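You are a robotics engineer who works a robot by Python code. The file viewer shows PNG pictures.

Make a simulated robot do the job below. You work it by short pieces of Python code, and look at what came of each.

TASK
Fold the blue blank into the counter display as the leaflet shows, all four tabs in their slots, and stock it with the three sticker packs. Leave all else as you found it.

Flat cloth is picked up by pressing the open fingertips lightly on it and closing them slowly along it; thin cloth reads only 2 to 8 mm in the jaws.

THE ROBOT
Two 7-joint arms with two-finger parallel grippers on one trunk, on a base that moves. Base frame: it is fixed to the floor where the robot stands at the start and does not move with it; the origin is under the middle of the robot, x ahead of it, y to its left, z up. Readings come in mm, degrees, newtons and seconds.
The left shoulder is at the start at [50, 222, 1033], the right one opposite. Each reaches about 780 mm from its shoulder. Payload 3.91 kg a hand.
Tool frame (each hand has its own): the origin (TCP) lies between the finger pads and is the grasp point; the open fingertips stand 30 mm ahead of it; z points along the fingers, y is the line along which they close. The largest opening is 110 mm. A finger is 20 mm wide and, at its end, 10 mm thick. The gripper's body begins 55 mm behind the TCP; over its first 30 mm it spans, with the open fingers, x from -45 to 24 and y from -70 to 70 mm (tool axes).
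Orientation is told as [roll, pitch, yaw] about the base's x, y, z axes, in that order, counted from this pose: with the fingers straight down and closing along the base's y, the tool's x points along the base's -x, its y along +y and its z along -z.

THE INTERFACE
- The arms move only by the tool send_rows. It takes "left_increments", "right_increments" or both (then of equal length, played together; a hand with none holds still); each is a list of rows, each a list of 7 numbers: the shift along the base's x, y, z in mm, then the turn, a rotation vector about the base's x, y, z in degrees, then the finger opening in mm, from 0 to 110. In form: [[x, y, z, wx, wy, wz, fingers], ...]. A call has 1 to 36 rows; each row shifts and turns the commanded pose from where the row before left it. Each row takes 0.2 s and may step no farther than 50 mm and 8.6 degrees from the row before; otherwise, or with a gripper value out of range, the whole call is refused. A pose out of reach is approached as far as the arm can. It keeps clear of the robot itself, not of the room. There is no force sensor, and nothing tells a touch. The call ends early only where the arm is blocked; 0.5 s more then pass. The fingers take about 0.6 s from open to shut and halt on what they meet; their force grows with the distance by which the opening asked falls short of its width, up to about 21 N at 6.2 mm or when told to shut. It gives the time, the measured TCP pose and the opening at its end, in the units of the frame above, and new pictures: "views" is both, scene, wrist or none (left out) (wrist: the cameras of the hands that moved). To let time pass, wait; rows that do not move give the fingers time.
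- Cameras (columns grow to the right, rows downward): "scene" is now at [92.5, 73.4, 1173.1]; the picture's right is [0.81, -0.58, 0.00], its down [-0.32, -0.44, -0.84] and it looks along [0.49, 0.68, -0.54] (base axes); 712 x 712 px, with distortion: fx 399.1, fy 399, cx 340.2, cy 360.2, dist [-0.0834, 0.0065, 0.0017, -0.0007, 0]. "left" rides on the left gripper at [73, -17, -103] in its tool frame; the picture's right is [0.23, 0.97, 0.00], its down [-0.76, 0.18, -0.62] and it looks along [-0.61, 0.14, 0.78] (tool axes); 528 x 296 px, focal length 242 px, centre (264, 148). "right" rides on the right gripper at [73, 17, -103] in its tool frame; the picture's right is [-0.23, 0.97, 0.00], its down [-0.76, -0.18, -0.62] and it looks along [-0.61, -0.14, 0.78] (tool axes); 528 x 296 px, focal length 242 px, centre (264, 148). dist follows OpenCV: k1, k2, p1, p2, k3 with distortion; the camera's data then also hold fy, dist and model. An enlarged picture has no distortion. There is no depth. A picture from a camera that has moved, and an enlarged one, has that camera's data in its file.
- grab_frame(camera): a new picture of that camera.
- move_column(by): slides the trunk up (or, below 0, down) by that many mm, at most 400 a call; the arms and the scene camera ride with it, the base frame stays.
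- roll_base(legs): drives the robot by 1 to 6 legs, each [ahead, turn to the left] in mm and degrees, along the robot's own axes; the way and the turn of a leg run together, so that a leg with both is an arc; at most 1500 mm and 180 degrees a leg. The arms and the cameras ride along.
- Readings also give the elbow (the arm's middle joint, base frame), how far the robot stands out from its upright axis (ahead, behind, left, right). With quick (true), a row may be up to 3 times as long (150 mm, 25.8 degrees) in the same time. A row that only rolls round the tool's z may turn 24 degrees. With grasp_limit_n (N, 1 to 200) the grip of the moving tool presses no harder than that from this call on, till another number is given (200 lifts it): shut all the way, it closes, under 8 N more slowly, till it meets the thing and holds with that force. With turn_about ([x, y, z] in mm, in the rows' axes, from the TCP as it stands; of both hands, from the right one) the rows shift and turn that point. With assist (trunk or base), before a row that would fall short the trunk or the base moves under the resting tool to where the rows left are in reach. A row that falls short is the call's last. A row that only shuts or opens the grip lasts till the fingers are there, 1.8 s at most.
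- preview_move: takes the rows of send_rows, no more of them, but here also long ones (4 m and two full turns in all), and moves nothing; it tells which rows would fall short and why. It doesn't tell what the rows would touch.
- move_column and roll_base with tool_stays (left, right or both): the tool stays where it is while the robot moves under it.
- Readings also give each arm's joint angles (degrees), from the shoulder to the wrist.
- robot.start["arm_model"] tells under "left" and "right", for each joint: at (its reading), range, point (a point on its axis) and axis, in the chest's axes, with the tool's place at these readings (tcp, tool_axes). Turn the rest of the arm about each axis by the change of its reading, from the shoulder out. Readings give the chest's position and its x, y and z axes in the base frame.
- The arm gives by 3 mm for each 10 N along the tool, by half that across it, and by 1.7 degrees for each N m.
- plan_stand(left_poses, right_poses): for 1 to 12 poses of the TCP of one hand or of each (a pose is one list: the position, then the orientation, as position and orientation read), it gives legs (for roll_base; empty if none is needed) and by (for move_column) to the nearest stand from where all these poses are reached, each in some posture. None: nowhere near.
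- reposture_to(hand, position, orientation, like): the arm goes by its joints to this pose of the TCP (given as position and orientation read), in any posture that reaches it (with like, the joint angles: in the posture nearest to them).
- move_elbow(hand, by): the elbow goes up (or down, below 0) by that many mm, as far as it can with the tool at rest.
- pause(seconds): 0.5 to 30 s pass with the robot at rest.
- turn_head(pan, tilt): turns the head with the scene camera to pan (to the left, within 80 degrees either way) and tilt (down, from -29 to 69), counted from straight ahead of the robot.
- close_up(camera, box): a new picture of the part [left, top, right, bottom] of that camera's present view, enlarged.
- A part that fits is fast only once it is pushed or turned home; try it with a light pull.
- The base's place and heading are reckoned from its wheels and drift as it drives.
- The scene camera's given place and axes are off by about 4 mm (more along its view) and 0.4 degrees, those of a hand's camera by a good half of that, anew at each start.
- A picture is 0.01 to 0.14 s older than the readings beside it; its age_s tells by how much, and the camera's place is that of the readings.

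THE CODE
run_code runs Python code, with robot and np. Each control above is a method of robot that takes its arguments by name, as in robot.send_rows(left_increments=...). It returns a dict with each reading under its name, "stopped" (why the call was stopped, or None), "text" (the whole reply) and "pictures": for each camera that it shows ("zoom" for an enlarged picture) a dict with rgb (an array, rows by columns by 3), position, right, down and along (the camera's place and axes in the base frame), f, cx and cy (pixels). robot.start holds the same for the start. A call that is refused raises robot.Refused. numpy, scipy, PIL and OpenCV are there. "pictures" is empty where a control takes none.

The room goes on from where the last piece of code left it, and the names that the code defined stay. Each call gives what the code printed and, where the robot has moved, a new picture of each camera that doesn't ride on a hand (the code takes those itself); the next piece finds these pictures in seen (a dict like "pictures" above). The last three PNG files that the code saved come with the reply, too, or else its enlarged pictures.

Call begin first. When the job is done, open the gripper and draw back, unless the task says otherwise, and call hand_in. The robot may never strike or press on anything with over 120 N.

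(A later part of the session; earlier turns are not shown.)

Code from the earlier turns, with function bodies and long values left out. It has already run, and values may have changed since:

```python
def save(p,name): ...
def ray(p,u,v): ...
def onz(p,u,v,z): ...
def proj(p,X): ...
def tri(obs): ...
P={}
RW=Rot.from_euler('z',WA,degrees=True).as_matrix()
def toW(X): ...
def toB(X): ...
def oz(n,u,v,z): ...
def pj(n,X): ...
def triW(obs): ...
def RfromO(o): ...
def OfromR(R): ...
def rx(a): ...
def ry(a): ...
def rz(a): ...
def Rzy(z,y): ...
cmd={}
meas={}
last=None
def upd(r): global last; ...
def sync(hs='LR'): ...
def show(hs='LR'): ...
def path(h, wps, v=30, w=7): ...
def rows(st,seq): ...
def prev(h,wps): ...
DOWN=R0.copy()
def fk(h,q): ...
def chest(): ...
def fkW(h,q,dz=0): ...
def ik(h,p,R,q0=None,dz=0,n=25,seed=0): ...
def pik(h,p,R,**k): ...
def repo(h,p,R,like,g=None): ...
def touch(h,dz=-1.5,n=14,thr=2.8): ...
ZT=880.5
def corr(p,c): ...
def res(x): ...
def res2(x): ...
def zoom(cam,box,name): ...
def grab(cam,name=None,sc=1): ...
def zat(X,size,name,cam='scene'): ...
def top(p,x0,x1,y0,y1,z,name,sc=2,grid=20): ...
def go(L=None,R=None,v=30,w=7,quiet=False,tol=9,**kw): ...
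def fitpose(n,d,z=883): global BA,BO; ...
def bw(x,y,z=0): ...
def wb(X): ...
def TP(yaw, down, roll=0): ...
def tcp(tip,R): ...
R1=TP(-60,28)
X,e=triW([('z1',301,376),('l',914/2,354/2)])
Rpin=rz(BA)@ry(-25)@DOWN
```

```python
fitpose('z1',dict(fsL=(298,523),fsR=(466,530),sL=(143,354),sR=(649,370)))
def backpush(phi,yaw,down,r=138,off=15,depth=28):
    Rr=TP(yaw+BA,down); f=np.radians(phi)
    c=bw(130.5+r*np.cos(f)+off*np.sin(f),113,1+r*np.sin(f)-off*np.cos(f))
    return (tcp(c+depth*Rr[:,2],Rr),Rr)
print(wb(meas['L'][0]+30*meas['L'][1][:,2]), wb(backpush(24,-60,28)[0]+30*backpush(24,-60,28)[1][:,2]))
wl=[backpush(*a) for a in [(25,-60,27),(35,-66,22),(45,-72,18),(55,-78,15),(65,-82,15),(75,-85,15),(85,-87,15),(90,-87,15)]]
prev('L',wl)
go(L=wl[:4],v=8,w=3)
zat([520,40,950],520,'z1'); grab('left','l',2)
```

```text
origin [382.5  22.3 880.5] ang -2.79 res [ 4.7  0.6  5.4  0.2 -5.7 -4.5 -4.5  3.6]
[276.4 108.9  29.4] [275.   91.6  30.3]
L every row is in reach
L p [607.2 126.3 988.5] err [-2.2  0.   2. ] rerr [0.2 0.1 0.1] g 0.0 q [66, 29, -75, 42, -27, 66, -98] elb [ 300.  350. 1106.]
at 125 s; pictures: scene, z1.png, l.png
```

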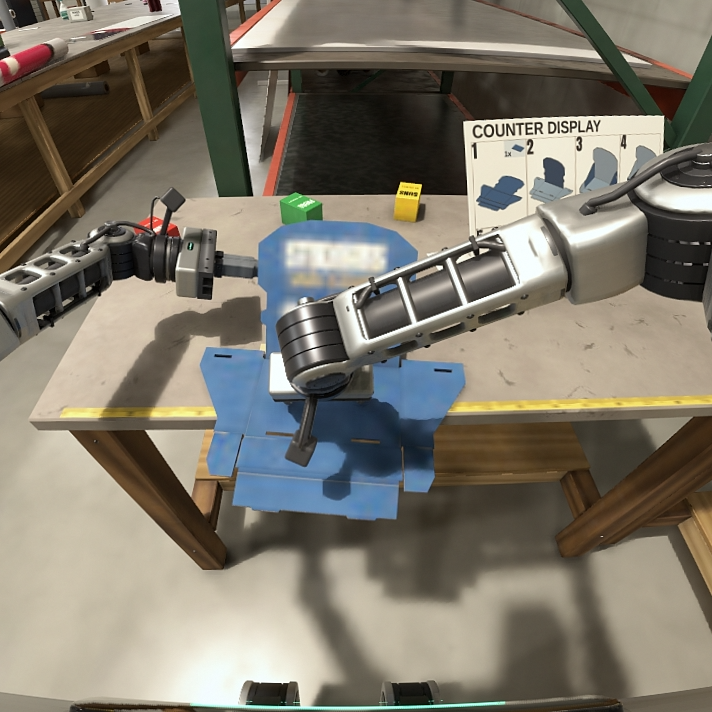

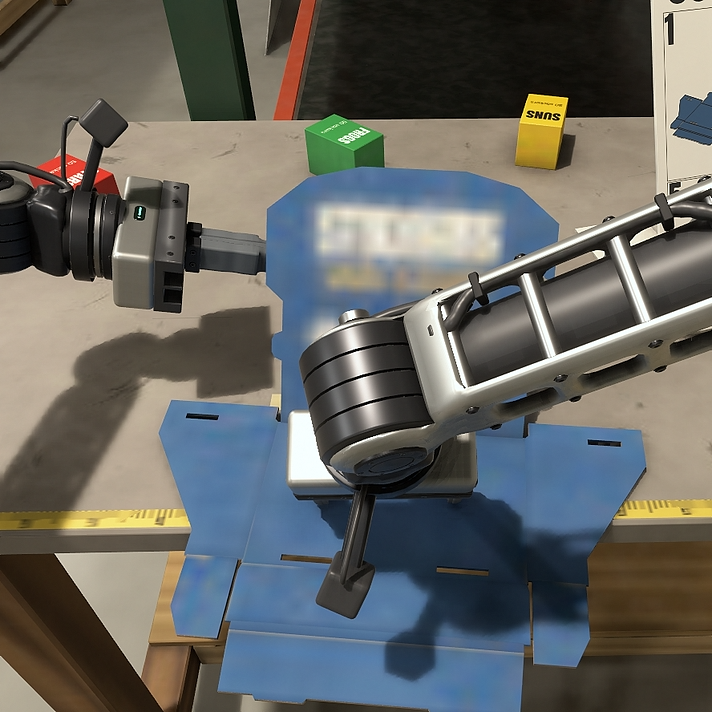

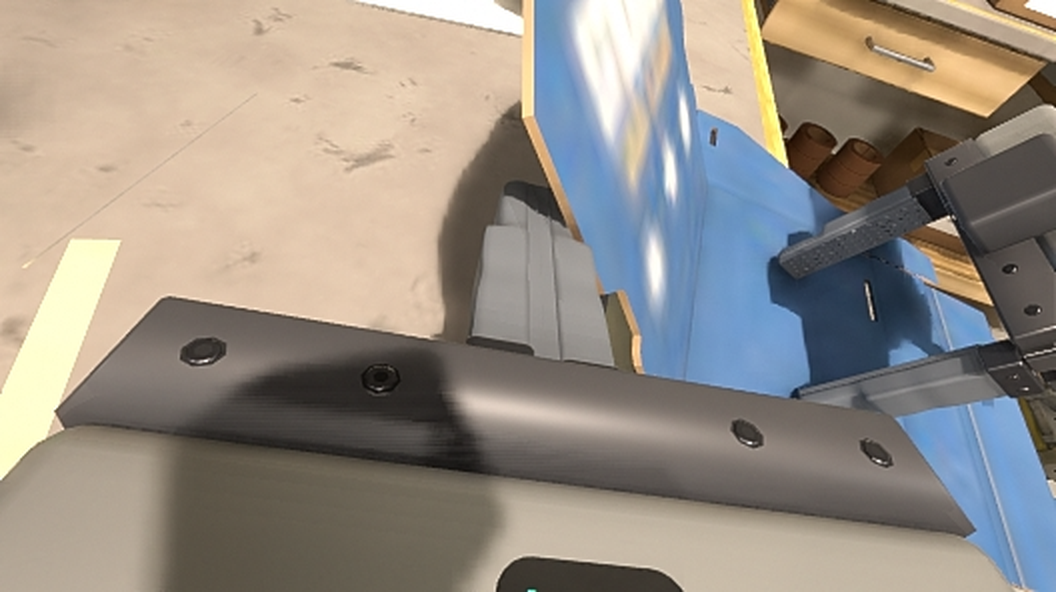

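```python
print(triW([('z1',604,443),('l',714/2,137/2)]))
print(triW([('z1',462,572),('l',870/2,301/2)]))
print(triW([('z1',267,205),('l',533/2,116/2)]))
fitpose('z1',dict(fsL=(307,558),fsR=(462,572),sL=(172,401),sR=(642,430)))
show('R')
```

```text
(array([ 493.8, -153. ,  887.2]), [0.7, 0.7])
(array([381.1, -34. , 879.8]), [1.0, 1.0])
(array([ 618.6,  113.5, 1026.1]), [0.5, 0.5])
origin [380.4  22.8 880.5] ang -5.22 res [ 2.2  0.7  4.1 -0.3 -3.4 -3.2 -2.9  2.9]
R p [434.1  20.1 914.9] err [-0.7 -0.9  5.2] rerr [ 0.  -0.2 -0.4] g 88.8 q [92, 7, -116, 100, 60, -68, 104] elb [ 346. -240. 1213.]
at 125 s; pictures: none, as the robot has not moved
```

```python
BO=np.array([380,22.8,ZT]);BA=-5.2
go(L=[backpush(*a,depth=22) for a in [(48,-72,17),(40,-68,20),(30,-62,24),(22,-58,27)]],v=8,w=3)
robot.pause(seconds=1)
zat([520,40,950],520,'z1'); grab('left','l',2)
```

```text
L p [650.7 121.  926.5] err [0.7 3.3 3.6] rerr [-0.3 -0.2 -0.1] g 0.0 q [66, 26, -81, 42, -34, 44, -88] elb [ 308.  331. 1100.]
at 129 s; pictures: scene, z1.png, l.png
```

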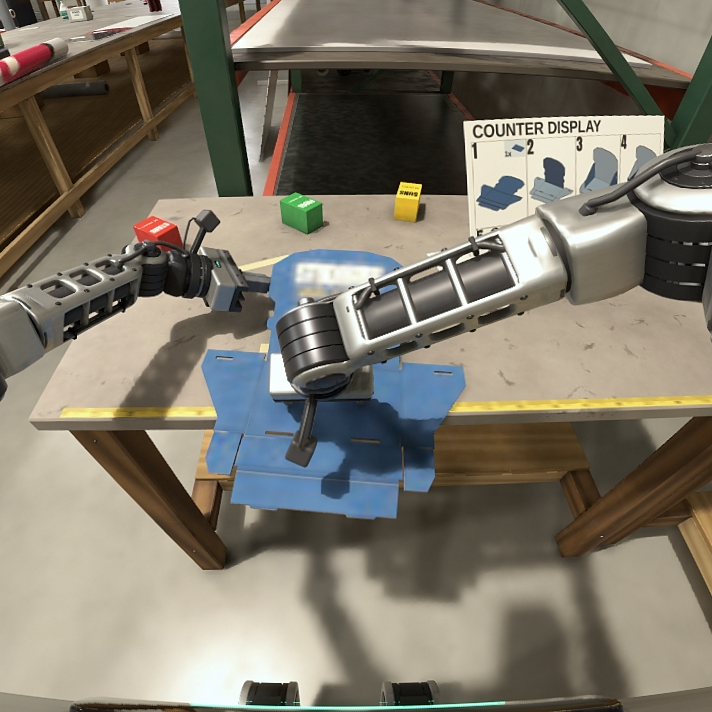

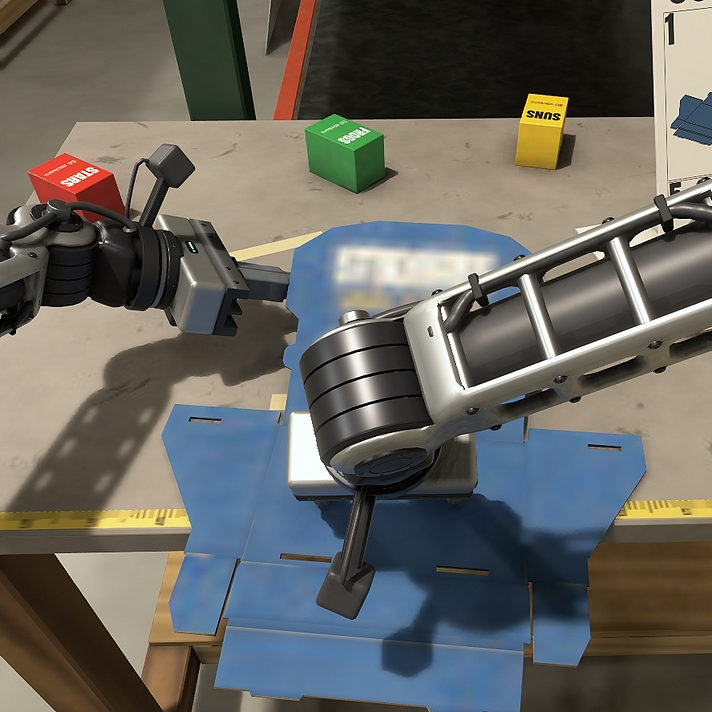

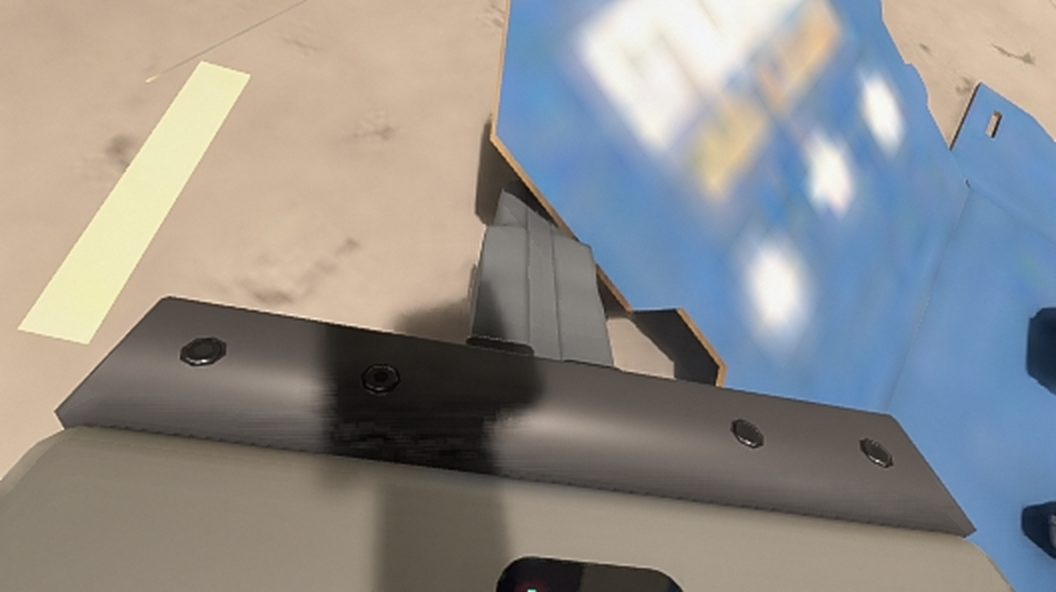

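```python
pR=cmd['R'][0].copy(); Rpin2=rz(-2)@ry(-36)@DOWN
tipR=pR+30*cmd['R'][1][:,2]; print(tipR)
pl,Rl=backpush(30,-58,24,depth=24)
wl=[(pl+[18,0,0],Rl)]
prev('L',wl)
go(L=[(pl,Rl)],v=8,w=3)
go(L=wl*1,R=[(tcp(tipR+[52,0,1.5],Rpin2),Rpin2)],v=6,w=2)
zat([520,40,950],520,'z1'); grab('left','l',2)
```

```text
[447.5  21.2 882.5]
L every row is in reach
L p [644.9 118.  941.9] err [0.7 1.1 1.9] rerr [-0.  -0.2  0.4] g 0.0 q [65, 29, -80, 48, -33, 41, -87] elb [ 301.  349. 1101.]
L p [661.9 115.6 940.1] err [-0.3 -1.3  0.1] rerr [-0.1 -0.1 -0.3] g 0.0 q [66, 22, -78, 36, -33, 47, -91] elb [ 316.  316. 1105.]
R p [480.2  24.6 912.3] err [-1.6  2.8  4. ] rerr [-0.  -0.4 -0.2] g 89.7 q [90, 4, -119, 93, 48, -68, 110] elb [ 349. -226. 1203.]
at 133 s; pictures: scene, z1.png, l.png
```

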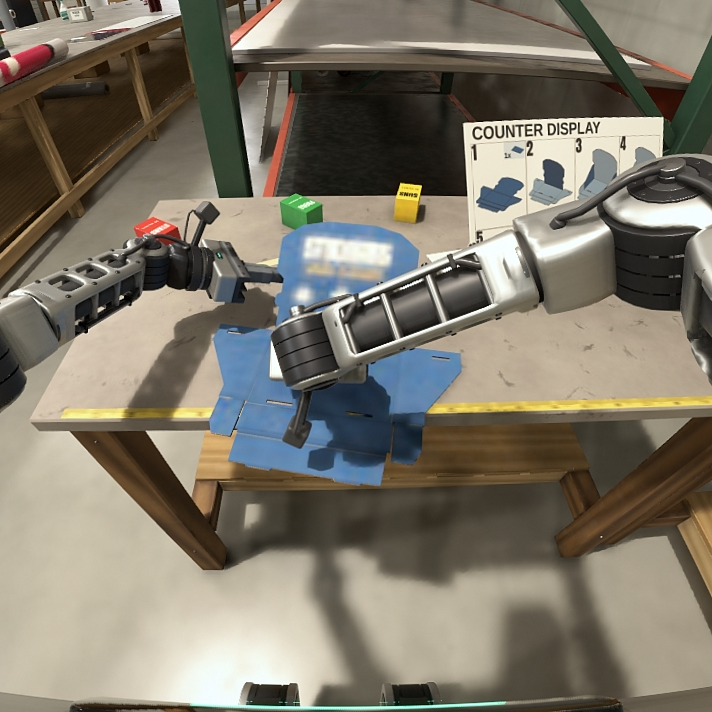

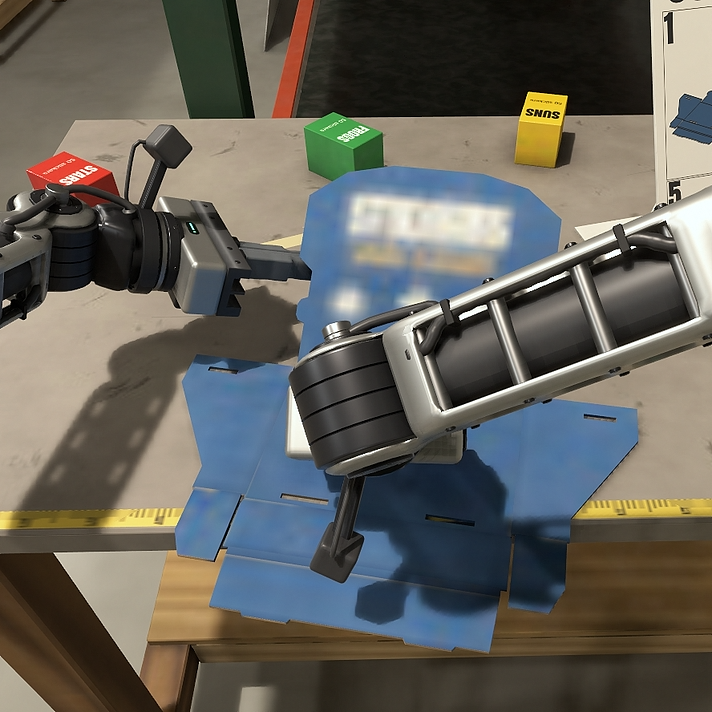

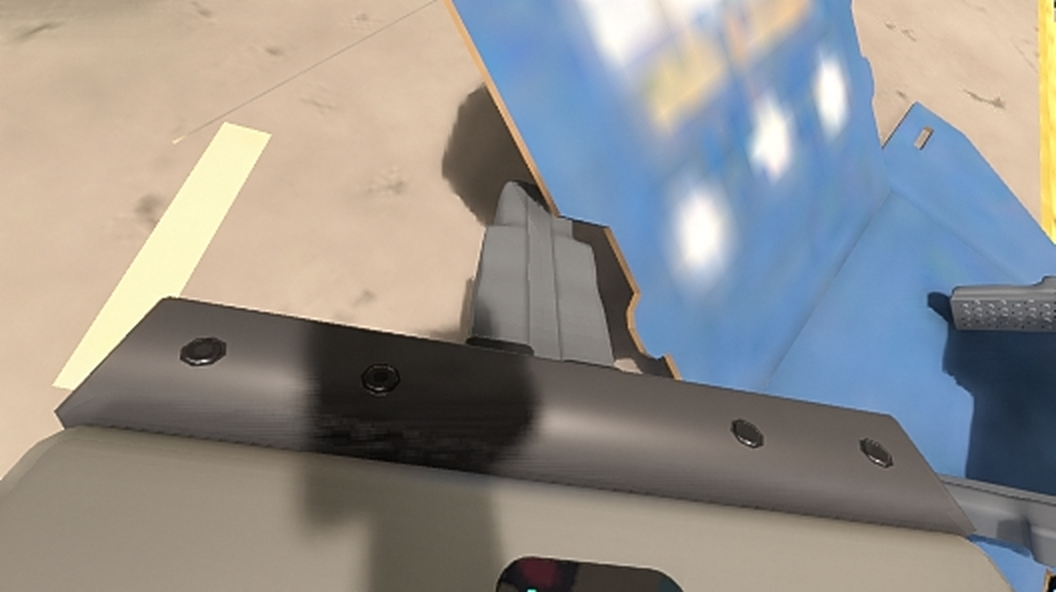

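```python
fitpose('z1',dict(fsL=(304,498),fsR=(450,520),sL=(196,355),sR=(637,408)))
print('tip',wb(meas['L'][0]+30*meas['L'][1][:,2]),'pin',wb(meas['R'][0]+30*meas['R'][1][:,2]))
X,e=triW([('z1',304,264),('l',556/2,213/2)]);print(wb(X),e)
X,e=triW([('z1',600,418),('l',923/2,137/2)]);print(wb(X),e)
for a in [(35,-48,22),(45,-55,18),(55,-65,15),(65,-75,15)]:
    p_,R_=backpush(*a,r=130,depth=25); pik('L',p_,R_,q0=last['left_joint angles'])
```

```text
origin [425.1  29.6 880.5] ang -10.15 res [-0.5 -0.4  0.7  0.2 -0.  -0.7 -0.2  0.9]
tip [234.3 104.3  47.4] pin [72.8  7.2  7.7]
[223.4 107.6  60.4] [3.3, 3.3]
[ 131.1 -166.2    2.4] [1.6, 1.6]
L margin 29 [62, 16, -59, 31, -52, 46, -86] elb [ 314.  288. 1088.]
L margin 25 [64, 16, -58, 27, -46, 56, -93] elb [ 318.  287. 1095.]
L none
L none
at 133 s; pictures: none, as the robot has not moved
```

```python
wl=[backpush(a,y-BA,d,r=r_,depth=26) for a,y,d,r_ in [(36,-55,22,122),(45,-58,20,126),(55,-63,17,130),(65,-70,15,134),(75,-78,15,138),(85,-86,15,138),(90,-90,15,138)]]
prev('L',wl)
for w_ in wl: pik('L',*w_,q0=last['left_joint angles'])
```

```text
L every row is in reach
L margin 39 [58, 20, -58, 41, -56, 39, -79] elb [ 301.  309. 1075.]
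L margin 43 [58, 22, -57, 45, -55, 42, -79] elb [ 298.  319. 1077.]
L margin 44 [58, 24, -55, 46, -52, 48, -83] elb [ 295.  328. 1078.]
L margin 43 [60, 25, -56, 45, -47, 56, -87] elb [ 297.  333. 1086.]
L margin 42 [63, 27, -60, 44, -42, 64, -90] elb [ 302.  339. 1101.]
L margin 41 [66, 28, -65, 43, -37, 72, -93] elb [ 305.  343. 1112.]
L margin 39 [67, 28, -68, 42, -35, 76, -95] elb [ 306.  344. 1117.]
at 133 s; pictures: scene
```

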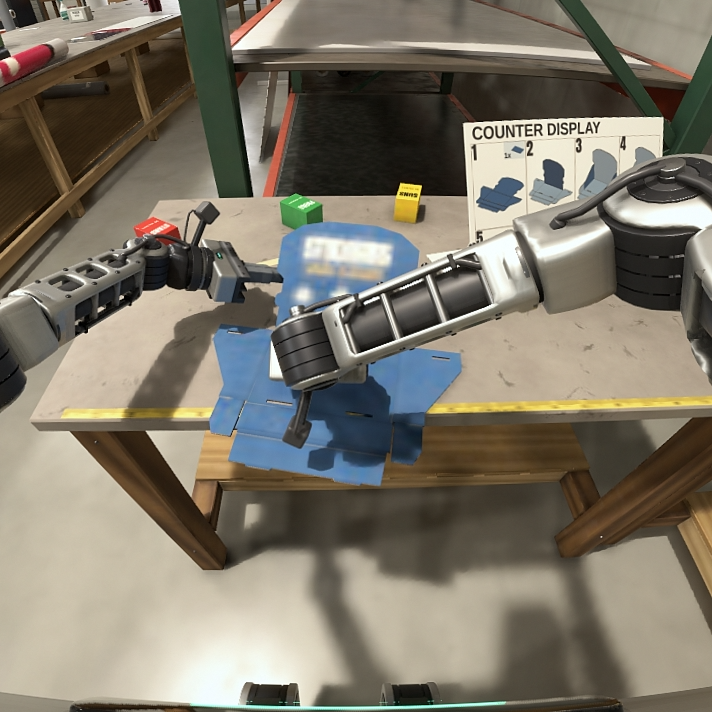

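```python
go(R=[(cmd['R'][0]+[0,0,-1.5],rx(0.8)@cmd['R'][1])],v=2)
go(L=wl,v=10,w=4)
zat([520,40,970],520,'z1'); grab('left','l',2)
```

```text
R p [480.2  24.5 912.3] err [-1.7  2.8  5.5] rerr [-0.7 -0.7 -0.2] g 89.6 q [90, 4, -119, 93, 48, -68, 110] elb [ 347. -225. 1202.]
L p [ 587.7  120.1 1023.1] err [-0.5  1.   2.6] rerr [ 0.3 -0.6  0.3] g 0.0 q [69, 29, -73, 43, -31, 75, -96] elb [ 306.  347. 1124.]
at 138 s; pictures: scene, z1.png, l.png
```

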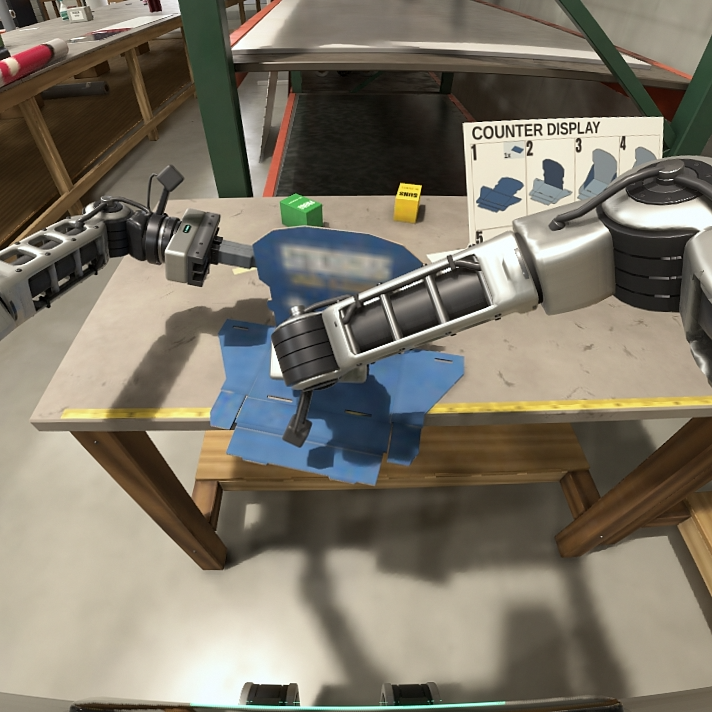

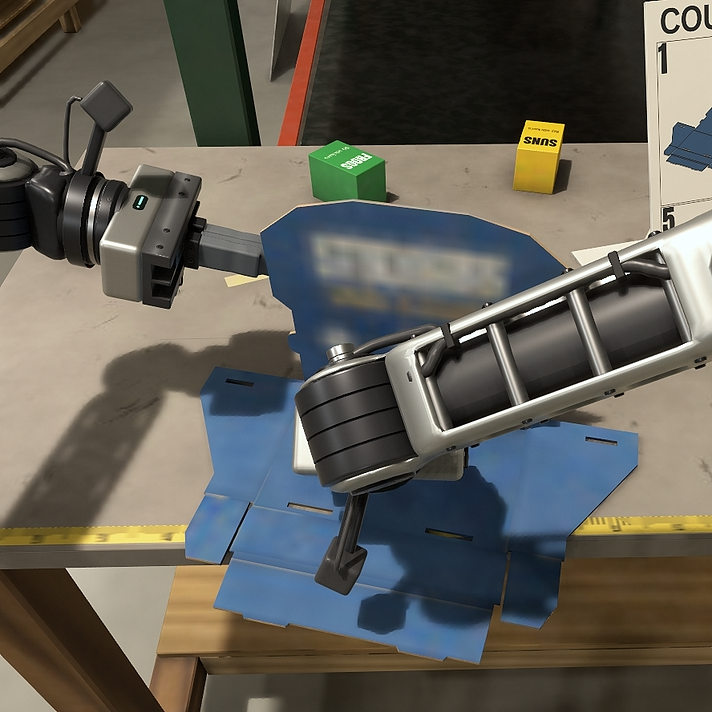

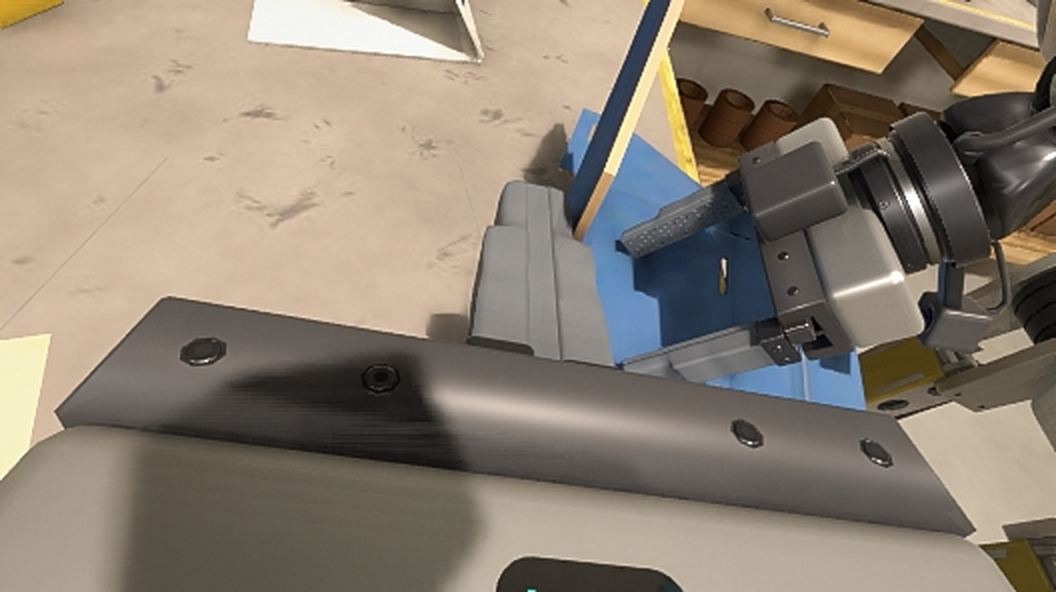

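```python
fitpose('z1',dict(fsL=(310,507),fsR=(449,534),sL=(215,367),sR=(637,433)))
def backang(X):
    b=wb(X); return round(np.degrees(np.arctan2(b[2]-1,b[0]-130.5)),1), b
def ang_from(n,u,v,yb):
    o,d=ray(P[n],u,v); o=wb(toW(o)); d=rz(-BA)@(RW.T@d); return o,d
def backfit(n,u,v,r,yb):
    ph=np.arange(0,180,.1); f=np.radians(ph)
    X=np.array([bw(130.5+r*np.cos(a),yb,1+r*np.sin(a)) for a in f]); e=np.linalg.norm(pj(n,X)-[u,v],axis=1); i=e.argmin(); return round(ph[i],1),round(e[i],1)
print(backfit('z1',261,233,170,113))
wl=[backpush(a,y-BA,d,r=r_,depth=22) for a,y,d,r_ in [(80,-82,15,138),(70,-74,15,136),(60,-66,16,132),(50,-60,18,130),(42,-56,20,130)]]
go(L=wl,v=10,w=4)
robot.pause(seconds=1)
zat([520,40,970],520,'z1'); grab('left','l',2)
```

```text
origin [429.8  30.7 880.5] ang -12.98 res [-0.9  0.1  0.5  0.5  0.2 -0.4  0.2 -0.2]
(np.float64(92.4), np.float64(2.4))
L p [683.3  98.7 966.3] err [1.3 4.9 6.2] rerr [ 0.  -0.2  0.4] g 0.0 q [65, 22, -74, 41, -35, 36, -86] elb [ 313.  314. 1102.]
at 142 s; pictures: scene, z1.png, l.png
```

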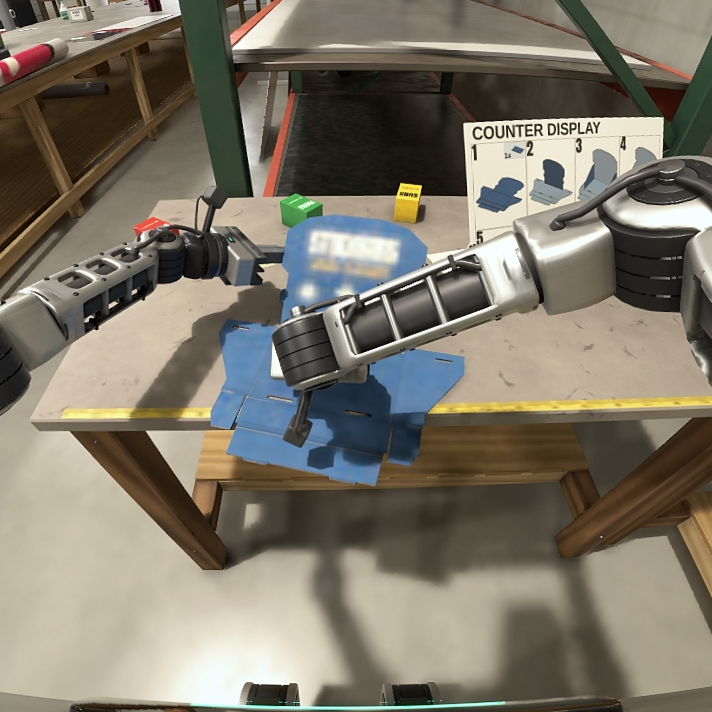

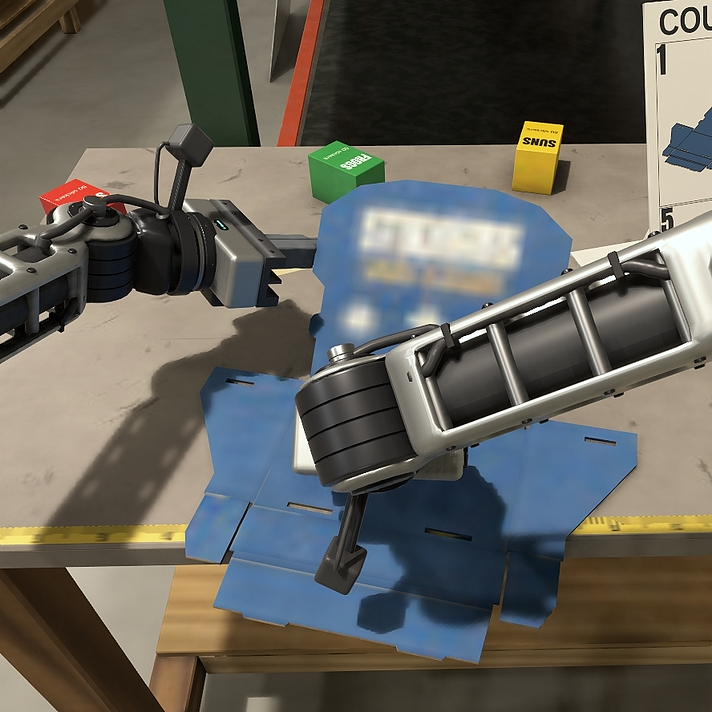

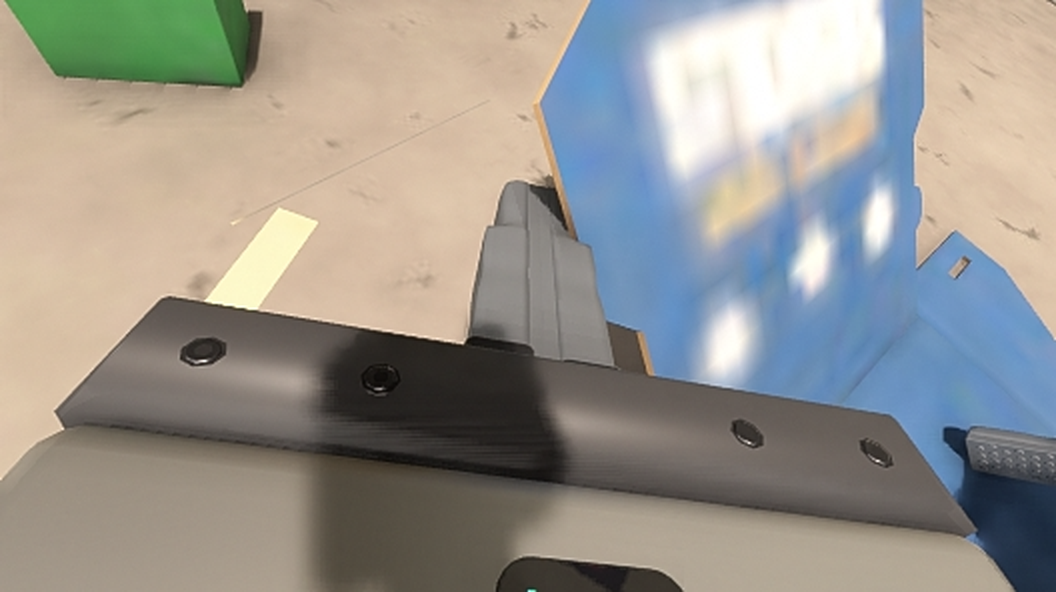

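```python
upd(robot.pause(seconds=0.5)); show()
print(backfit('z1',323,210,170,113))
wl=[backpush(42,-56-BA,20,r=130,depth=12),backpush(33,-54-BA,22,r=130,depth=12)]
go(L=wl,v=6,w=4)
upd(robot.pause(seconds=1)); show()
zat([520,40,970],520,'z1'); grab('left','l',2)
```

```text
L p [683.2  98.6 966. ] err [1.2 4.8 5.9] rerr [ 0.  -0.2  0.5] g 0.0 q [65, 22, -74, 41, -35, 36, -86] elb [ 313.  314. 1102.]
R p [481.8  21.3 913. ] err [-0.1 -0.5  6.2] rerr [-0.8 -0.8 -0.8] g 90.3 q [90, 4, -119, 93, 48, -69, 110] elb [ 347. -225. 1202.]
(np.float64(40.9), np.float64(0.4))
L p [685.5  99.3 948.4] err [-1.2  0.6  1.9] rerr [-0.1 -0.1 -0.3] g 0.0 q [65, 21, -75, 38, -36, 35, -85] elb [ 311.  308. 1100.]
L p [685.5  99.1 948.3] err [-1.1  0.4  1.8] rerr [-0.1 -0.1 -0.2] g 0.0 q [65, 21, -75, 38, -36, 35, -85] elb [ 311.  308. 1100.]
R p [481.7  21.3 913. ] err [-0.2 -0.5  6.2] rerr [-0.8 -0.8 -0.8] g 90.3 q [90, 4, -119, 93, 48, -69, 110] elb [ 347. -225. 1202.]
at 145 s; pictures: scene, z1.png, l.png
```

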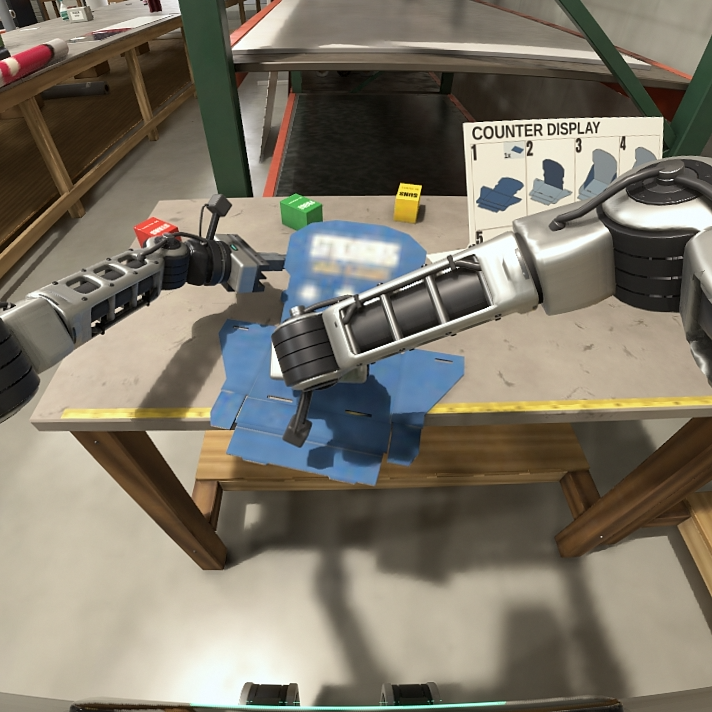

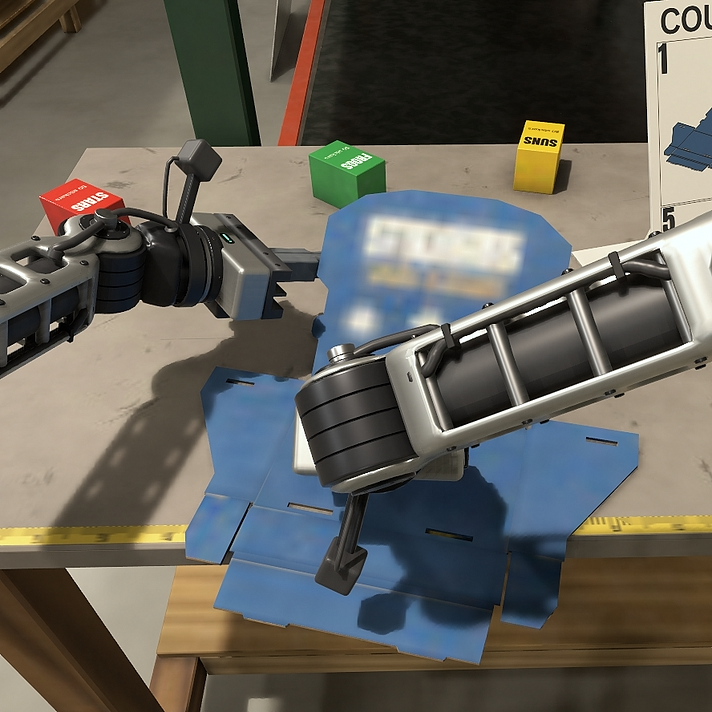

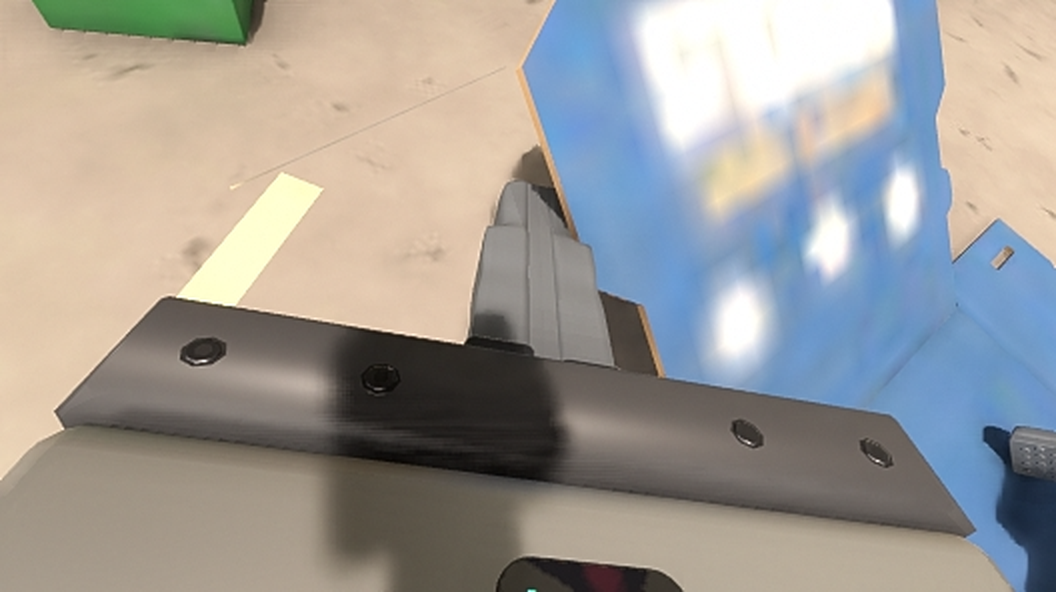

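```python
print(backfit('z1',328,217,170,113))
go(L=[(cmd['L'][0]+rz(BA)@np.array([0,9,0]),)],v=5,w=4)
upd(robot.pause(seconds=1)); show('L')
zat([520,40,970],520,'z1'); grab('left','l',2)
```

```text
(np.float64(35.2), np.float64(0.6))
L p [687.6 107.6 948.2] err [-1.1  0.2  1.7] rerr [-0.1 -0.2 -0.3] g 0.0 q [65, 20, -74, 36, -36, 37, -86] elb [ 317.  307. 1096.]
L p [687.9 107.5 948.3] err [-0.8  0.1  1.8] rerr [-0.  -0.1 -0.3] g 0.0 q [65, 20, -74, 36, -36, 37, -86] elb [ 315.  305. 1098.]
at 147 s; pictures: scene, z1.png, l.png
```

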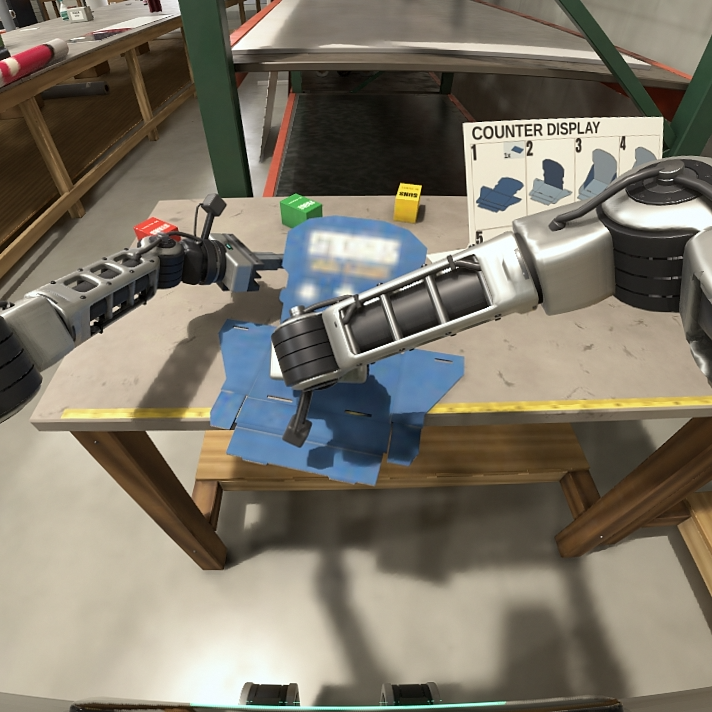

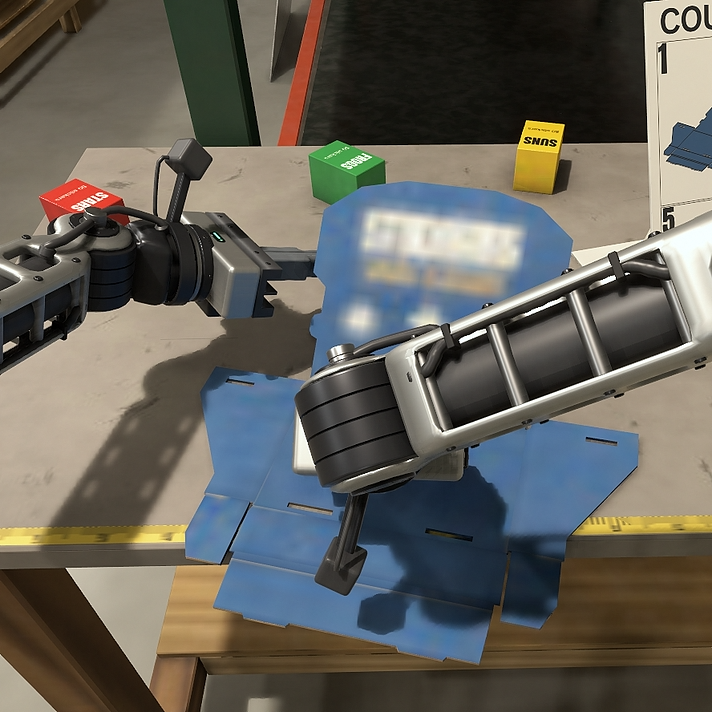

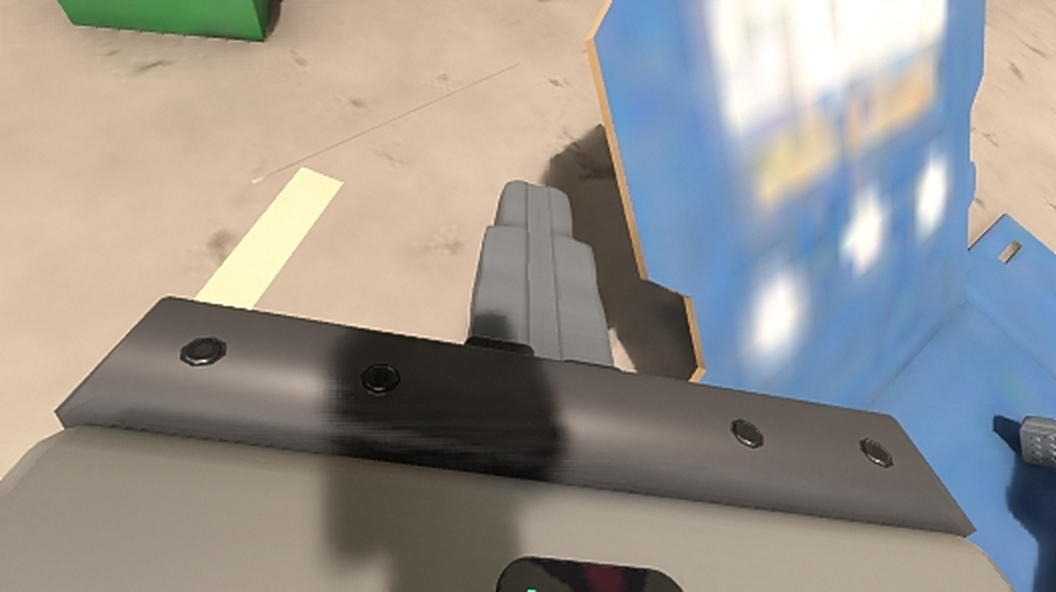

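```python
print(backfit('z1',324,210,170,113))
def edgepush(phi,yawW,down,r=138,s=14,gap=0):
    Rr=TP(yawW,down); f=np.radians(phi)
    u=rz(BA)@np.array([np.cos(f),0,np.sin(f)]); nn=rz(BA)@np.array([-np.sin(f),0,np.cos(f)])
    E=bw(130.5,113,1)+r*u-1.2*nn
    n=np.cross(u,Rr[:,2]); n/=np.linalg.norm(n); n*=np.sign(n@nn)
    tip=E-9*np.sign(n@Rr[:,0])*Rr[:,0]-9*np.sign(n@Rr[:,1])*Rr[:,1]+s*Rr[:,2]-gap*n
    return (tcp(tip,Rr),Rr)
wl=[edgepush(40,-55,20,gap=4),edgepush(48,-60,18),edgepush(57,-66,16),edgepush(66,-73,15),edgepush(75,-80,15)]
print([w_[0] for w_ in wl],cmd['L'][0])
prev('L',wl)
go(L=wl,v=8,w=4)
zat([520,40,970],520,'z0'); grab('left','l0',2)
go(L=[edgepush(75,-78,15,gap=12,s=10),edgepush(75,-76,15,gap=20,s=-8)],v=6)
upd(robot.pause(seconds=1.5))
zat([520,40,970],520,'z1')
```

```text
(np.float64(40.5), np.float64(0.0))
[array([685.4, 110.1, 964.3]), array([671.9, 110.7, 979.6]), array([657.5, 114.4, 992.3]), array([ 641.5,  118.3, 1002.5]), array([ 624. ,  122.3, 1009.9])] [688.7 107.5 946.5]
L every row is in reach
L p [ 622.6  122.  1010.7] err [-1.4 -0.3  0.8] rerr [ 0.  -0.2 -0. ] g 0.0 q [68, 26, -72, 38, -30, 68, -96] elb [ 310.  333. 1121.]
L p [ 634.2  148.1 1012.7] err [-1.9 -1.1  1.6] rerr [ 0.3 -0.2  0.1] g 0.0 q [68, 27, -71, 35, -30, 68, -96] elb [ 311.  343. 1122.]
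at 154 s; pictures: scene, z0.png, l0.png, z1.png
```

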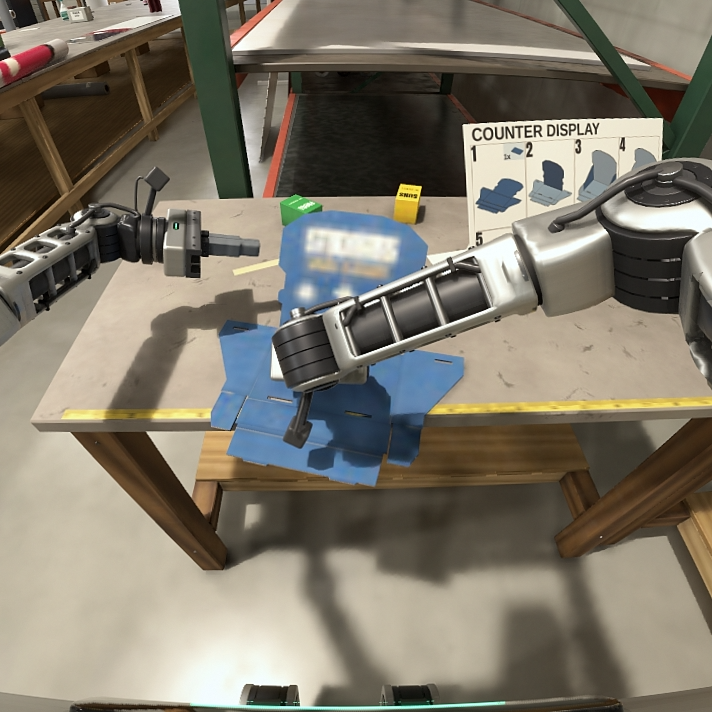

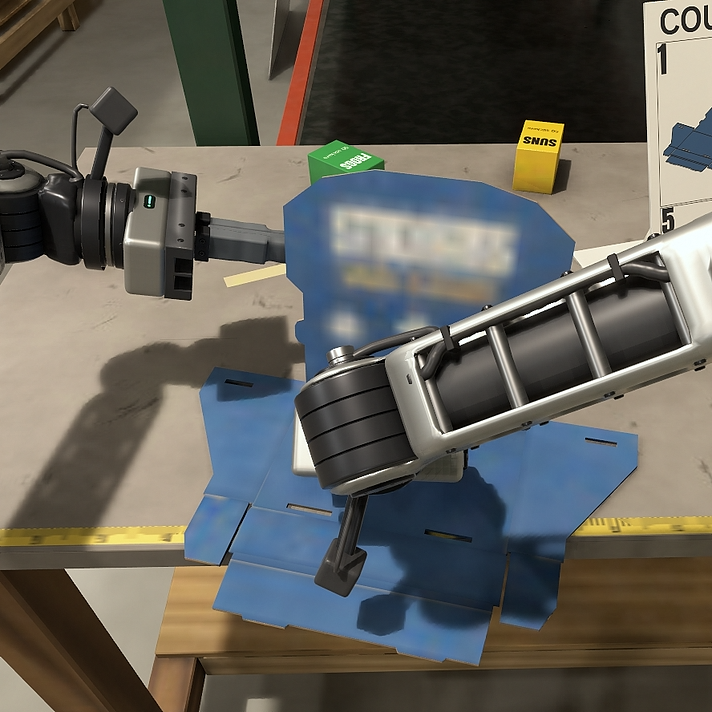

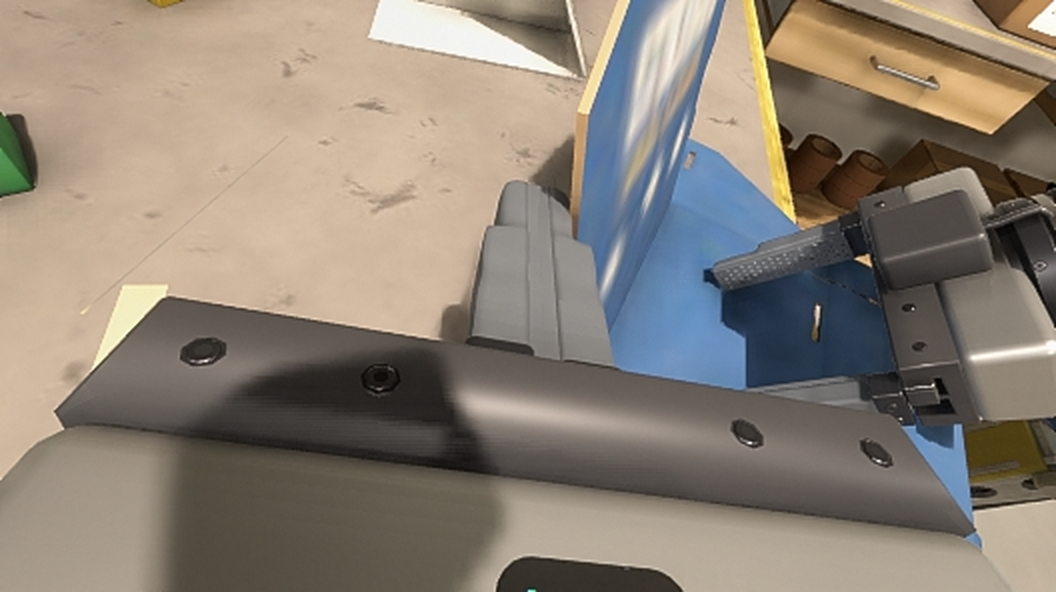

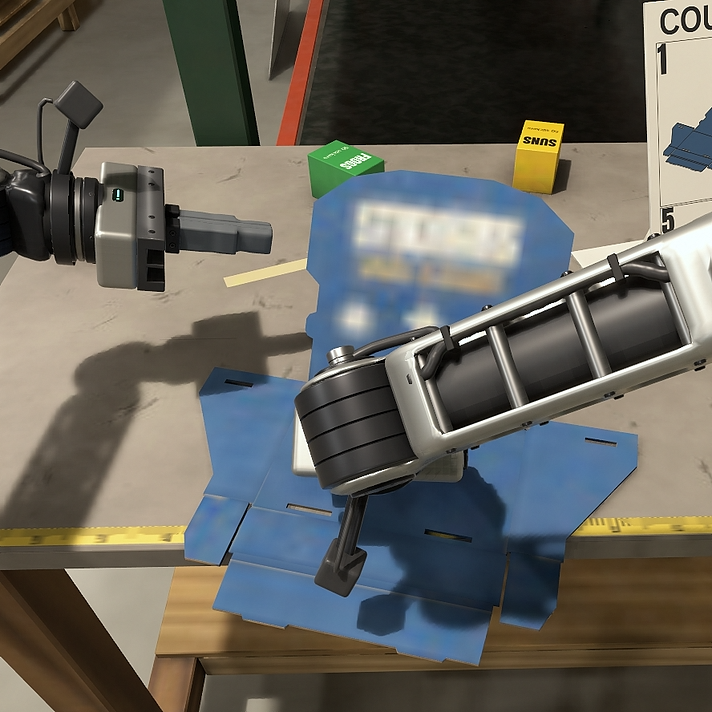

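```python
print(backfit('z0',284,205,170,113),backfit('z1',314,202,170,113))
upd(robot.pause(seconds=5)); zat([520,40,970],520,'z2')
```

```text
(np.float64(75.0), np.float64(1.4)) (np.float64(49.8), np.float64(0.4))
at 159 s; pictures: scene, z2.png
```

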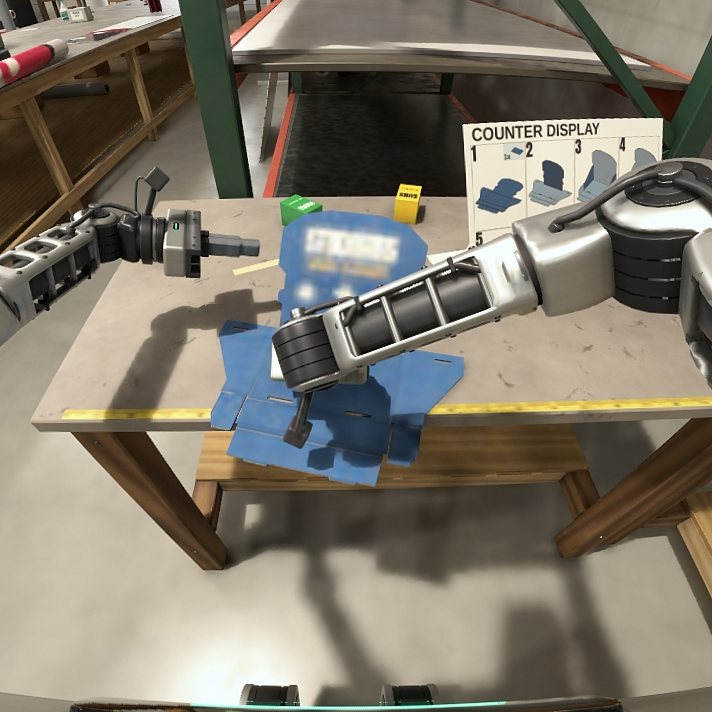

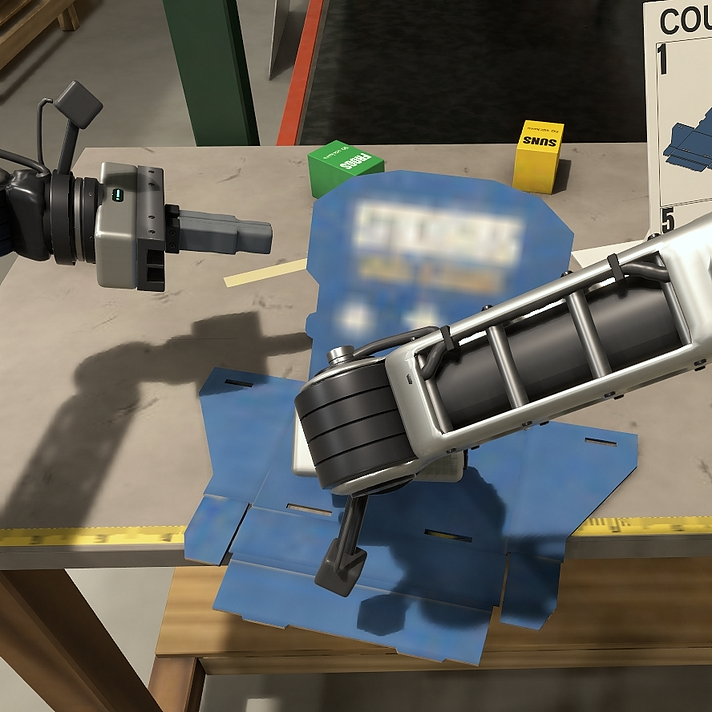

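```python
wl=[edgepush(46,-60,18,s=-10,gap=6),edgepush(48,-60,18,gap=4),edgepush(57,-66,16),edgepush(66,-73,15),edgepush(75,-80,15),edgepush(85,-88,15),edgepush(95,-96,15),edgepush(105,-102,15)]
wl=[(cmd['L'][0]+[0,12,0],)]+wl
prev('L',wl)
go(L=wl,v=10,w=4)
zat([520,40,970],520,'z0'); grab('left','l0',2)
```

```text
L every row is in reach
L p [ 559.   128.5 1028.9] err [-1.2 -1.8  1. ] rerr [ 0.2 -0.1 -0.1] g 0.0 q [70, 26, -72, 35, -33, 91, -100] elb [ 316.  331. 1131.]
at 165 s; pictures: scene, z0.png, l0.png
```

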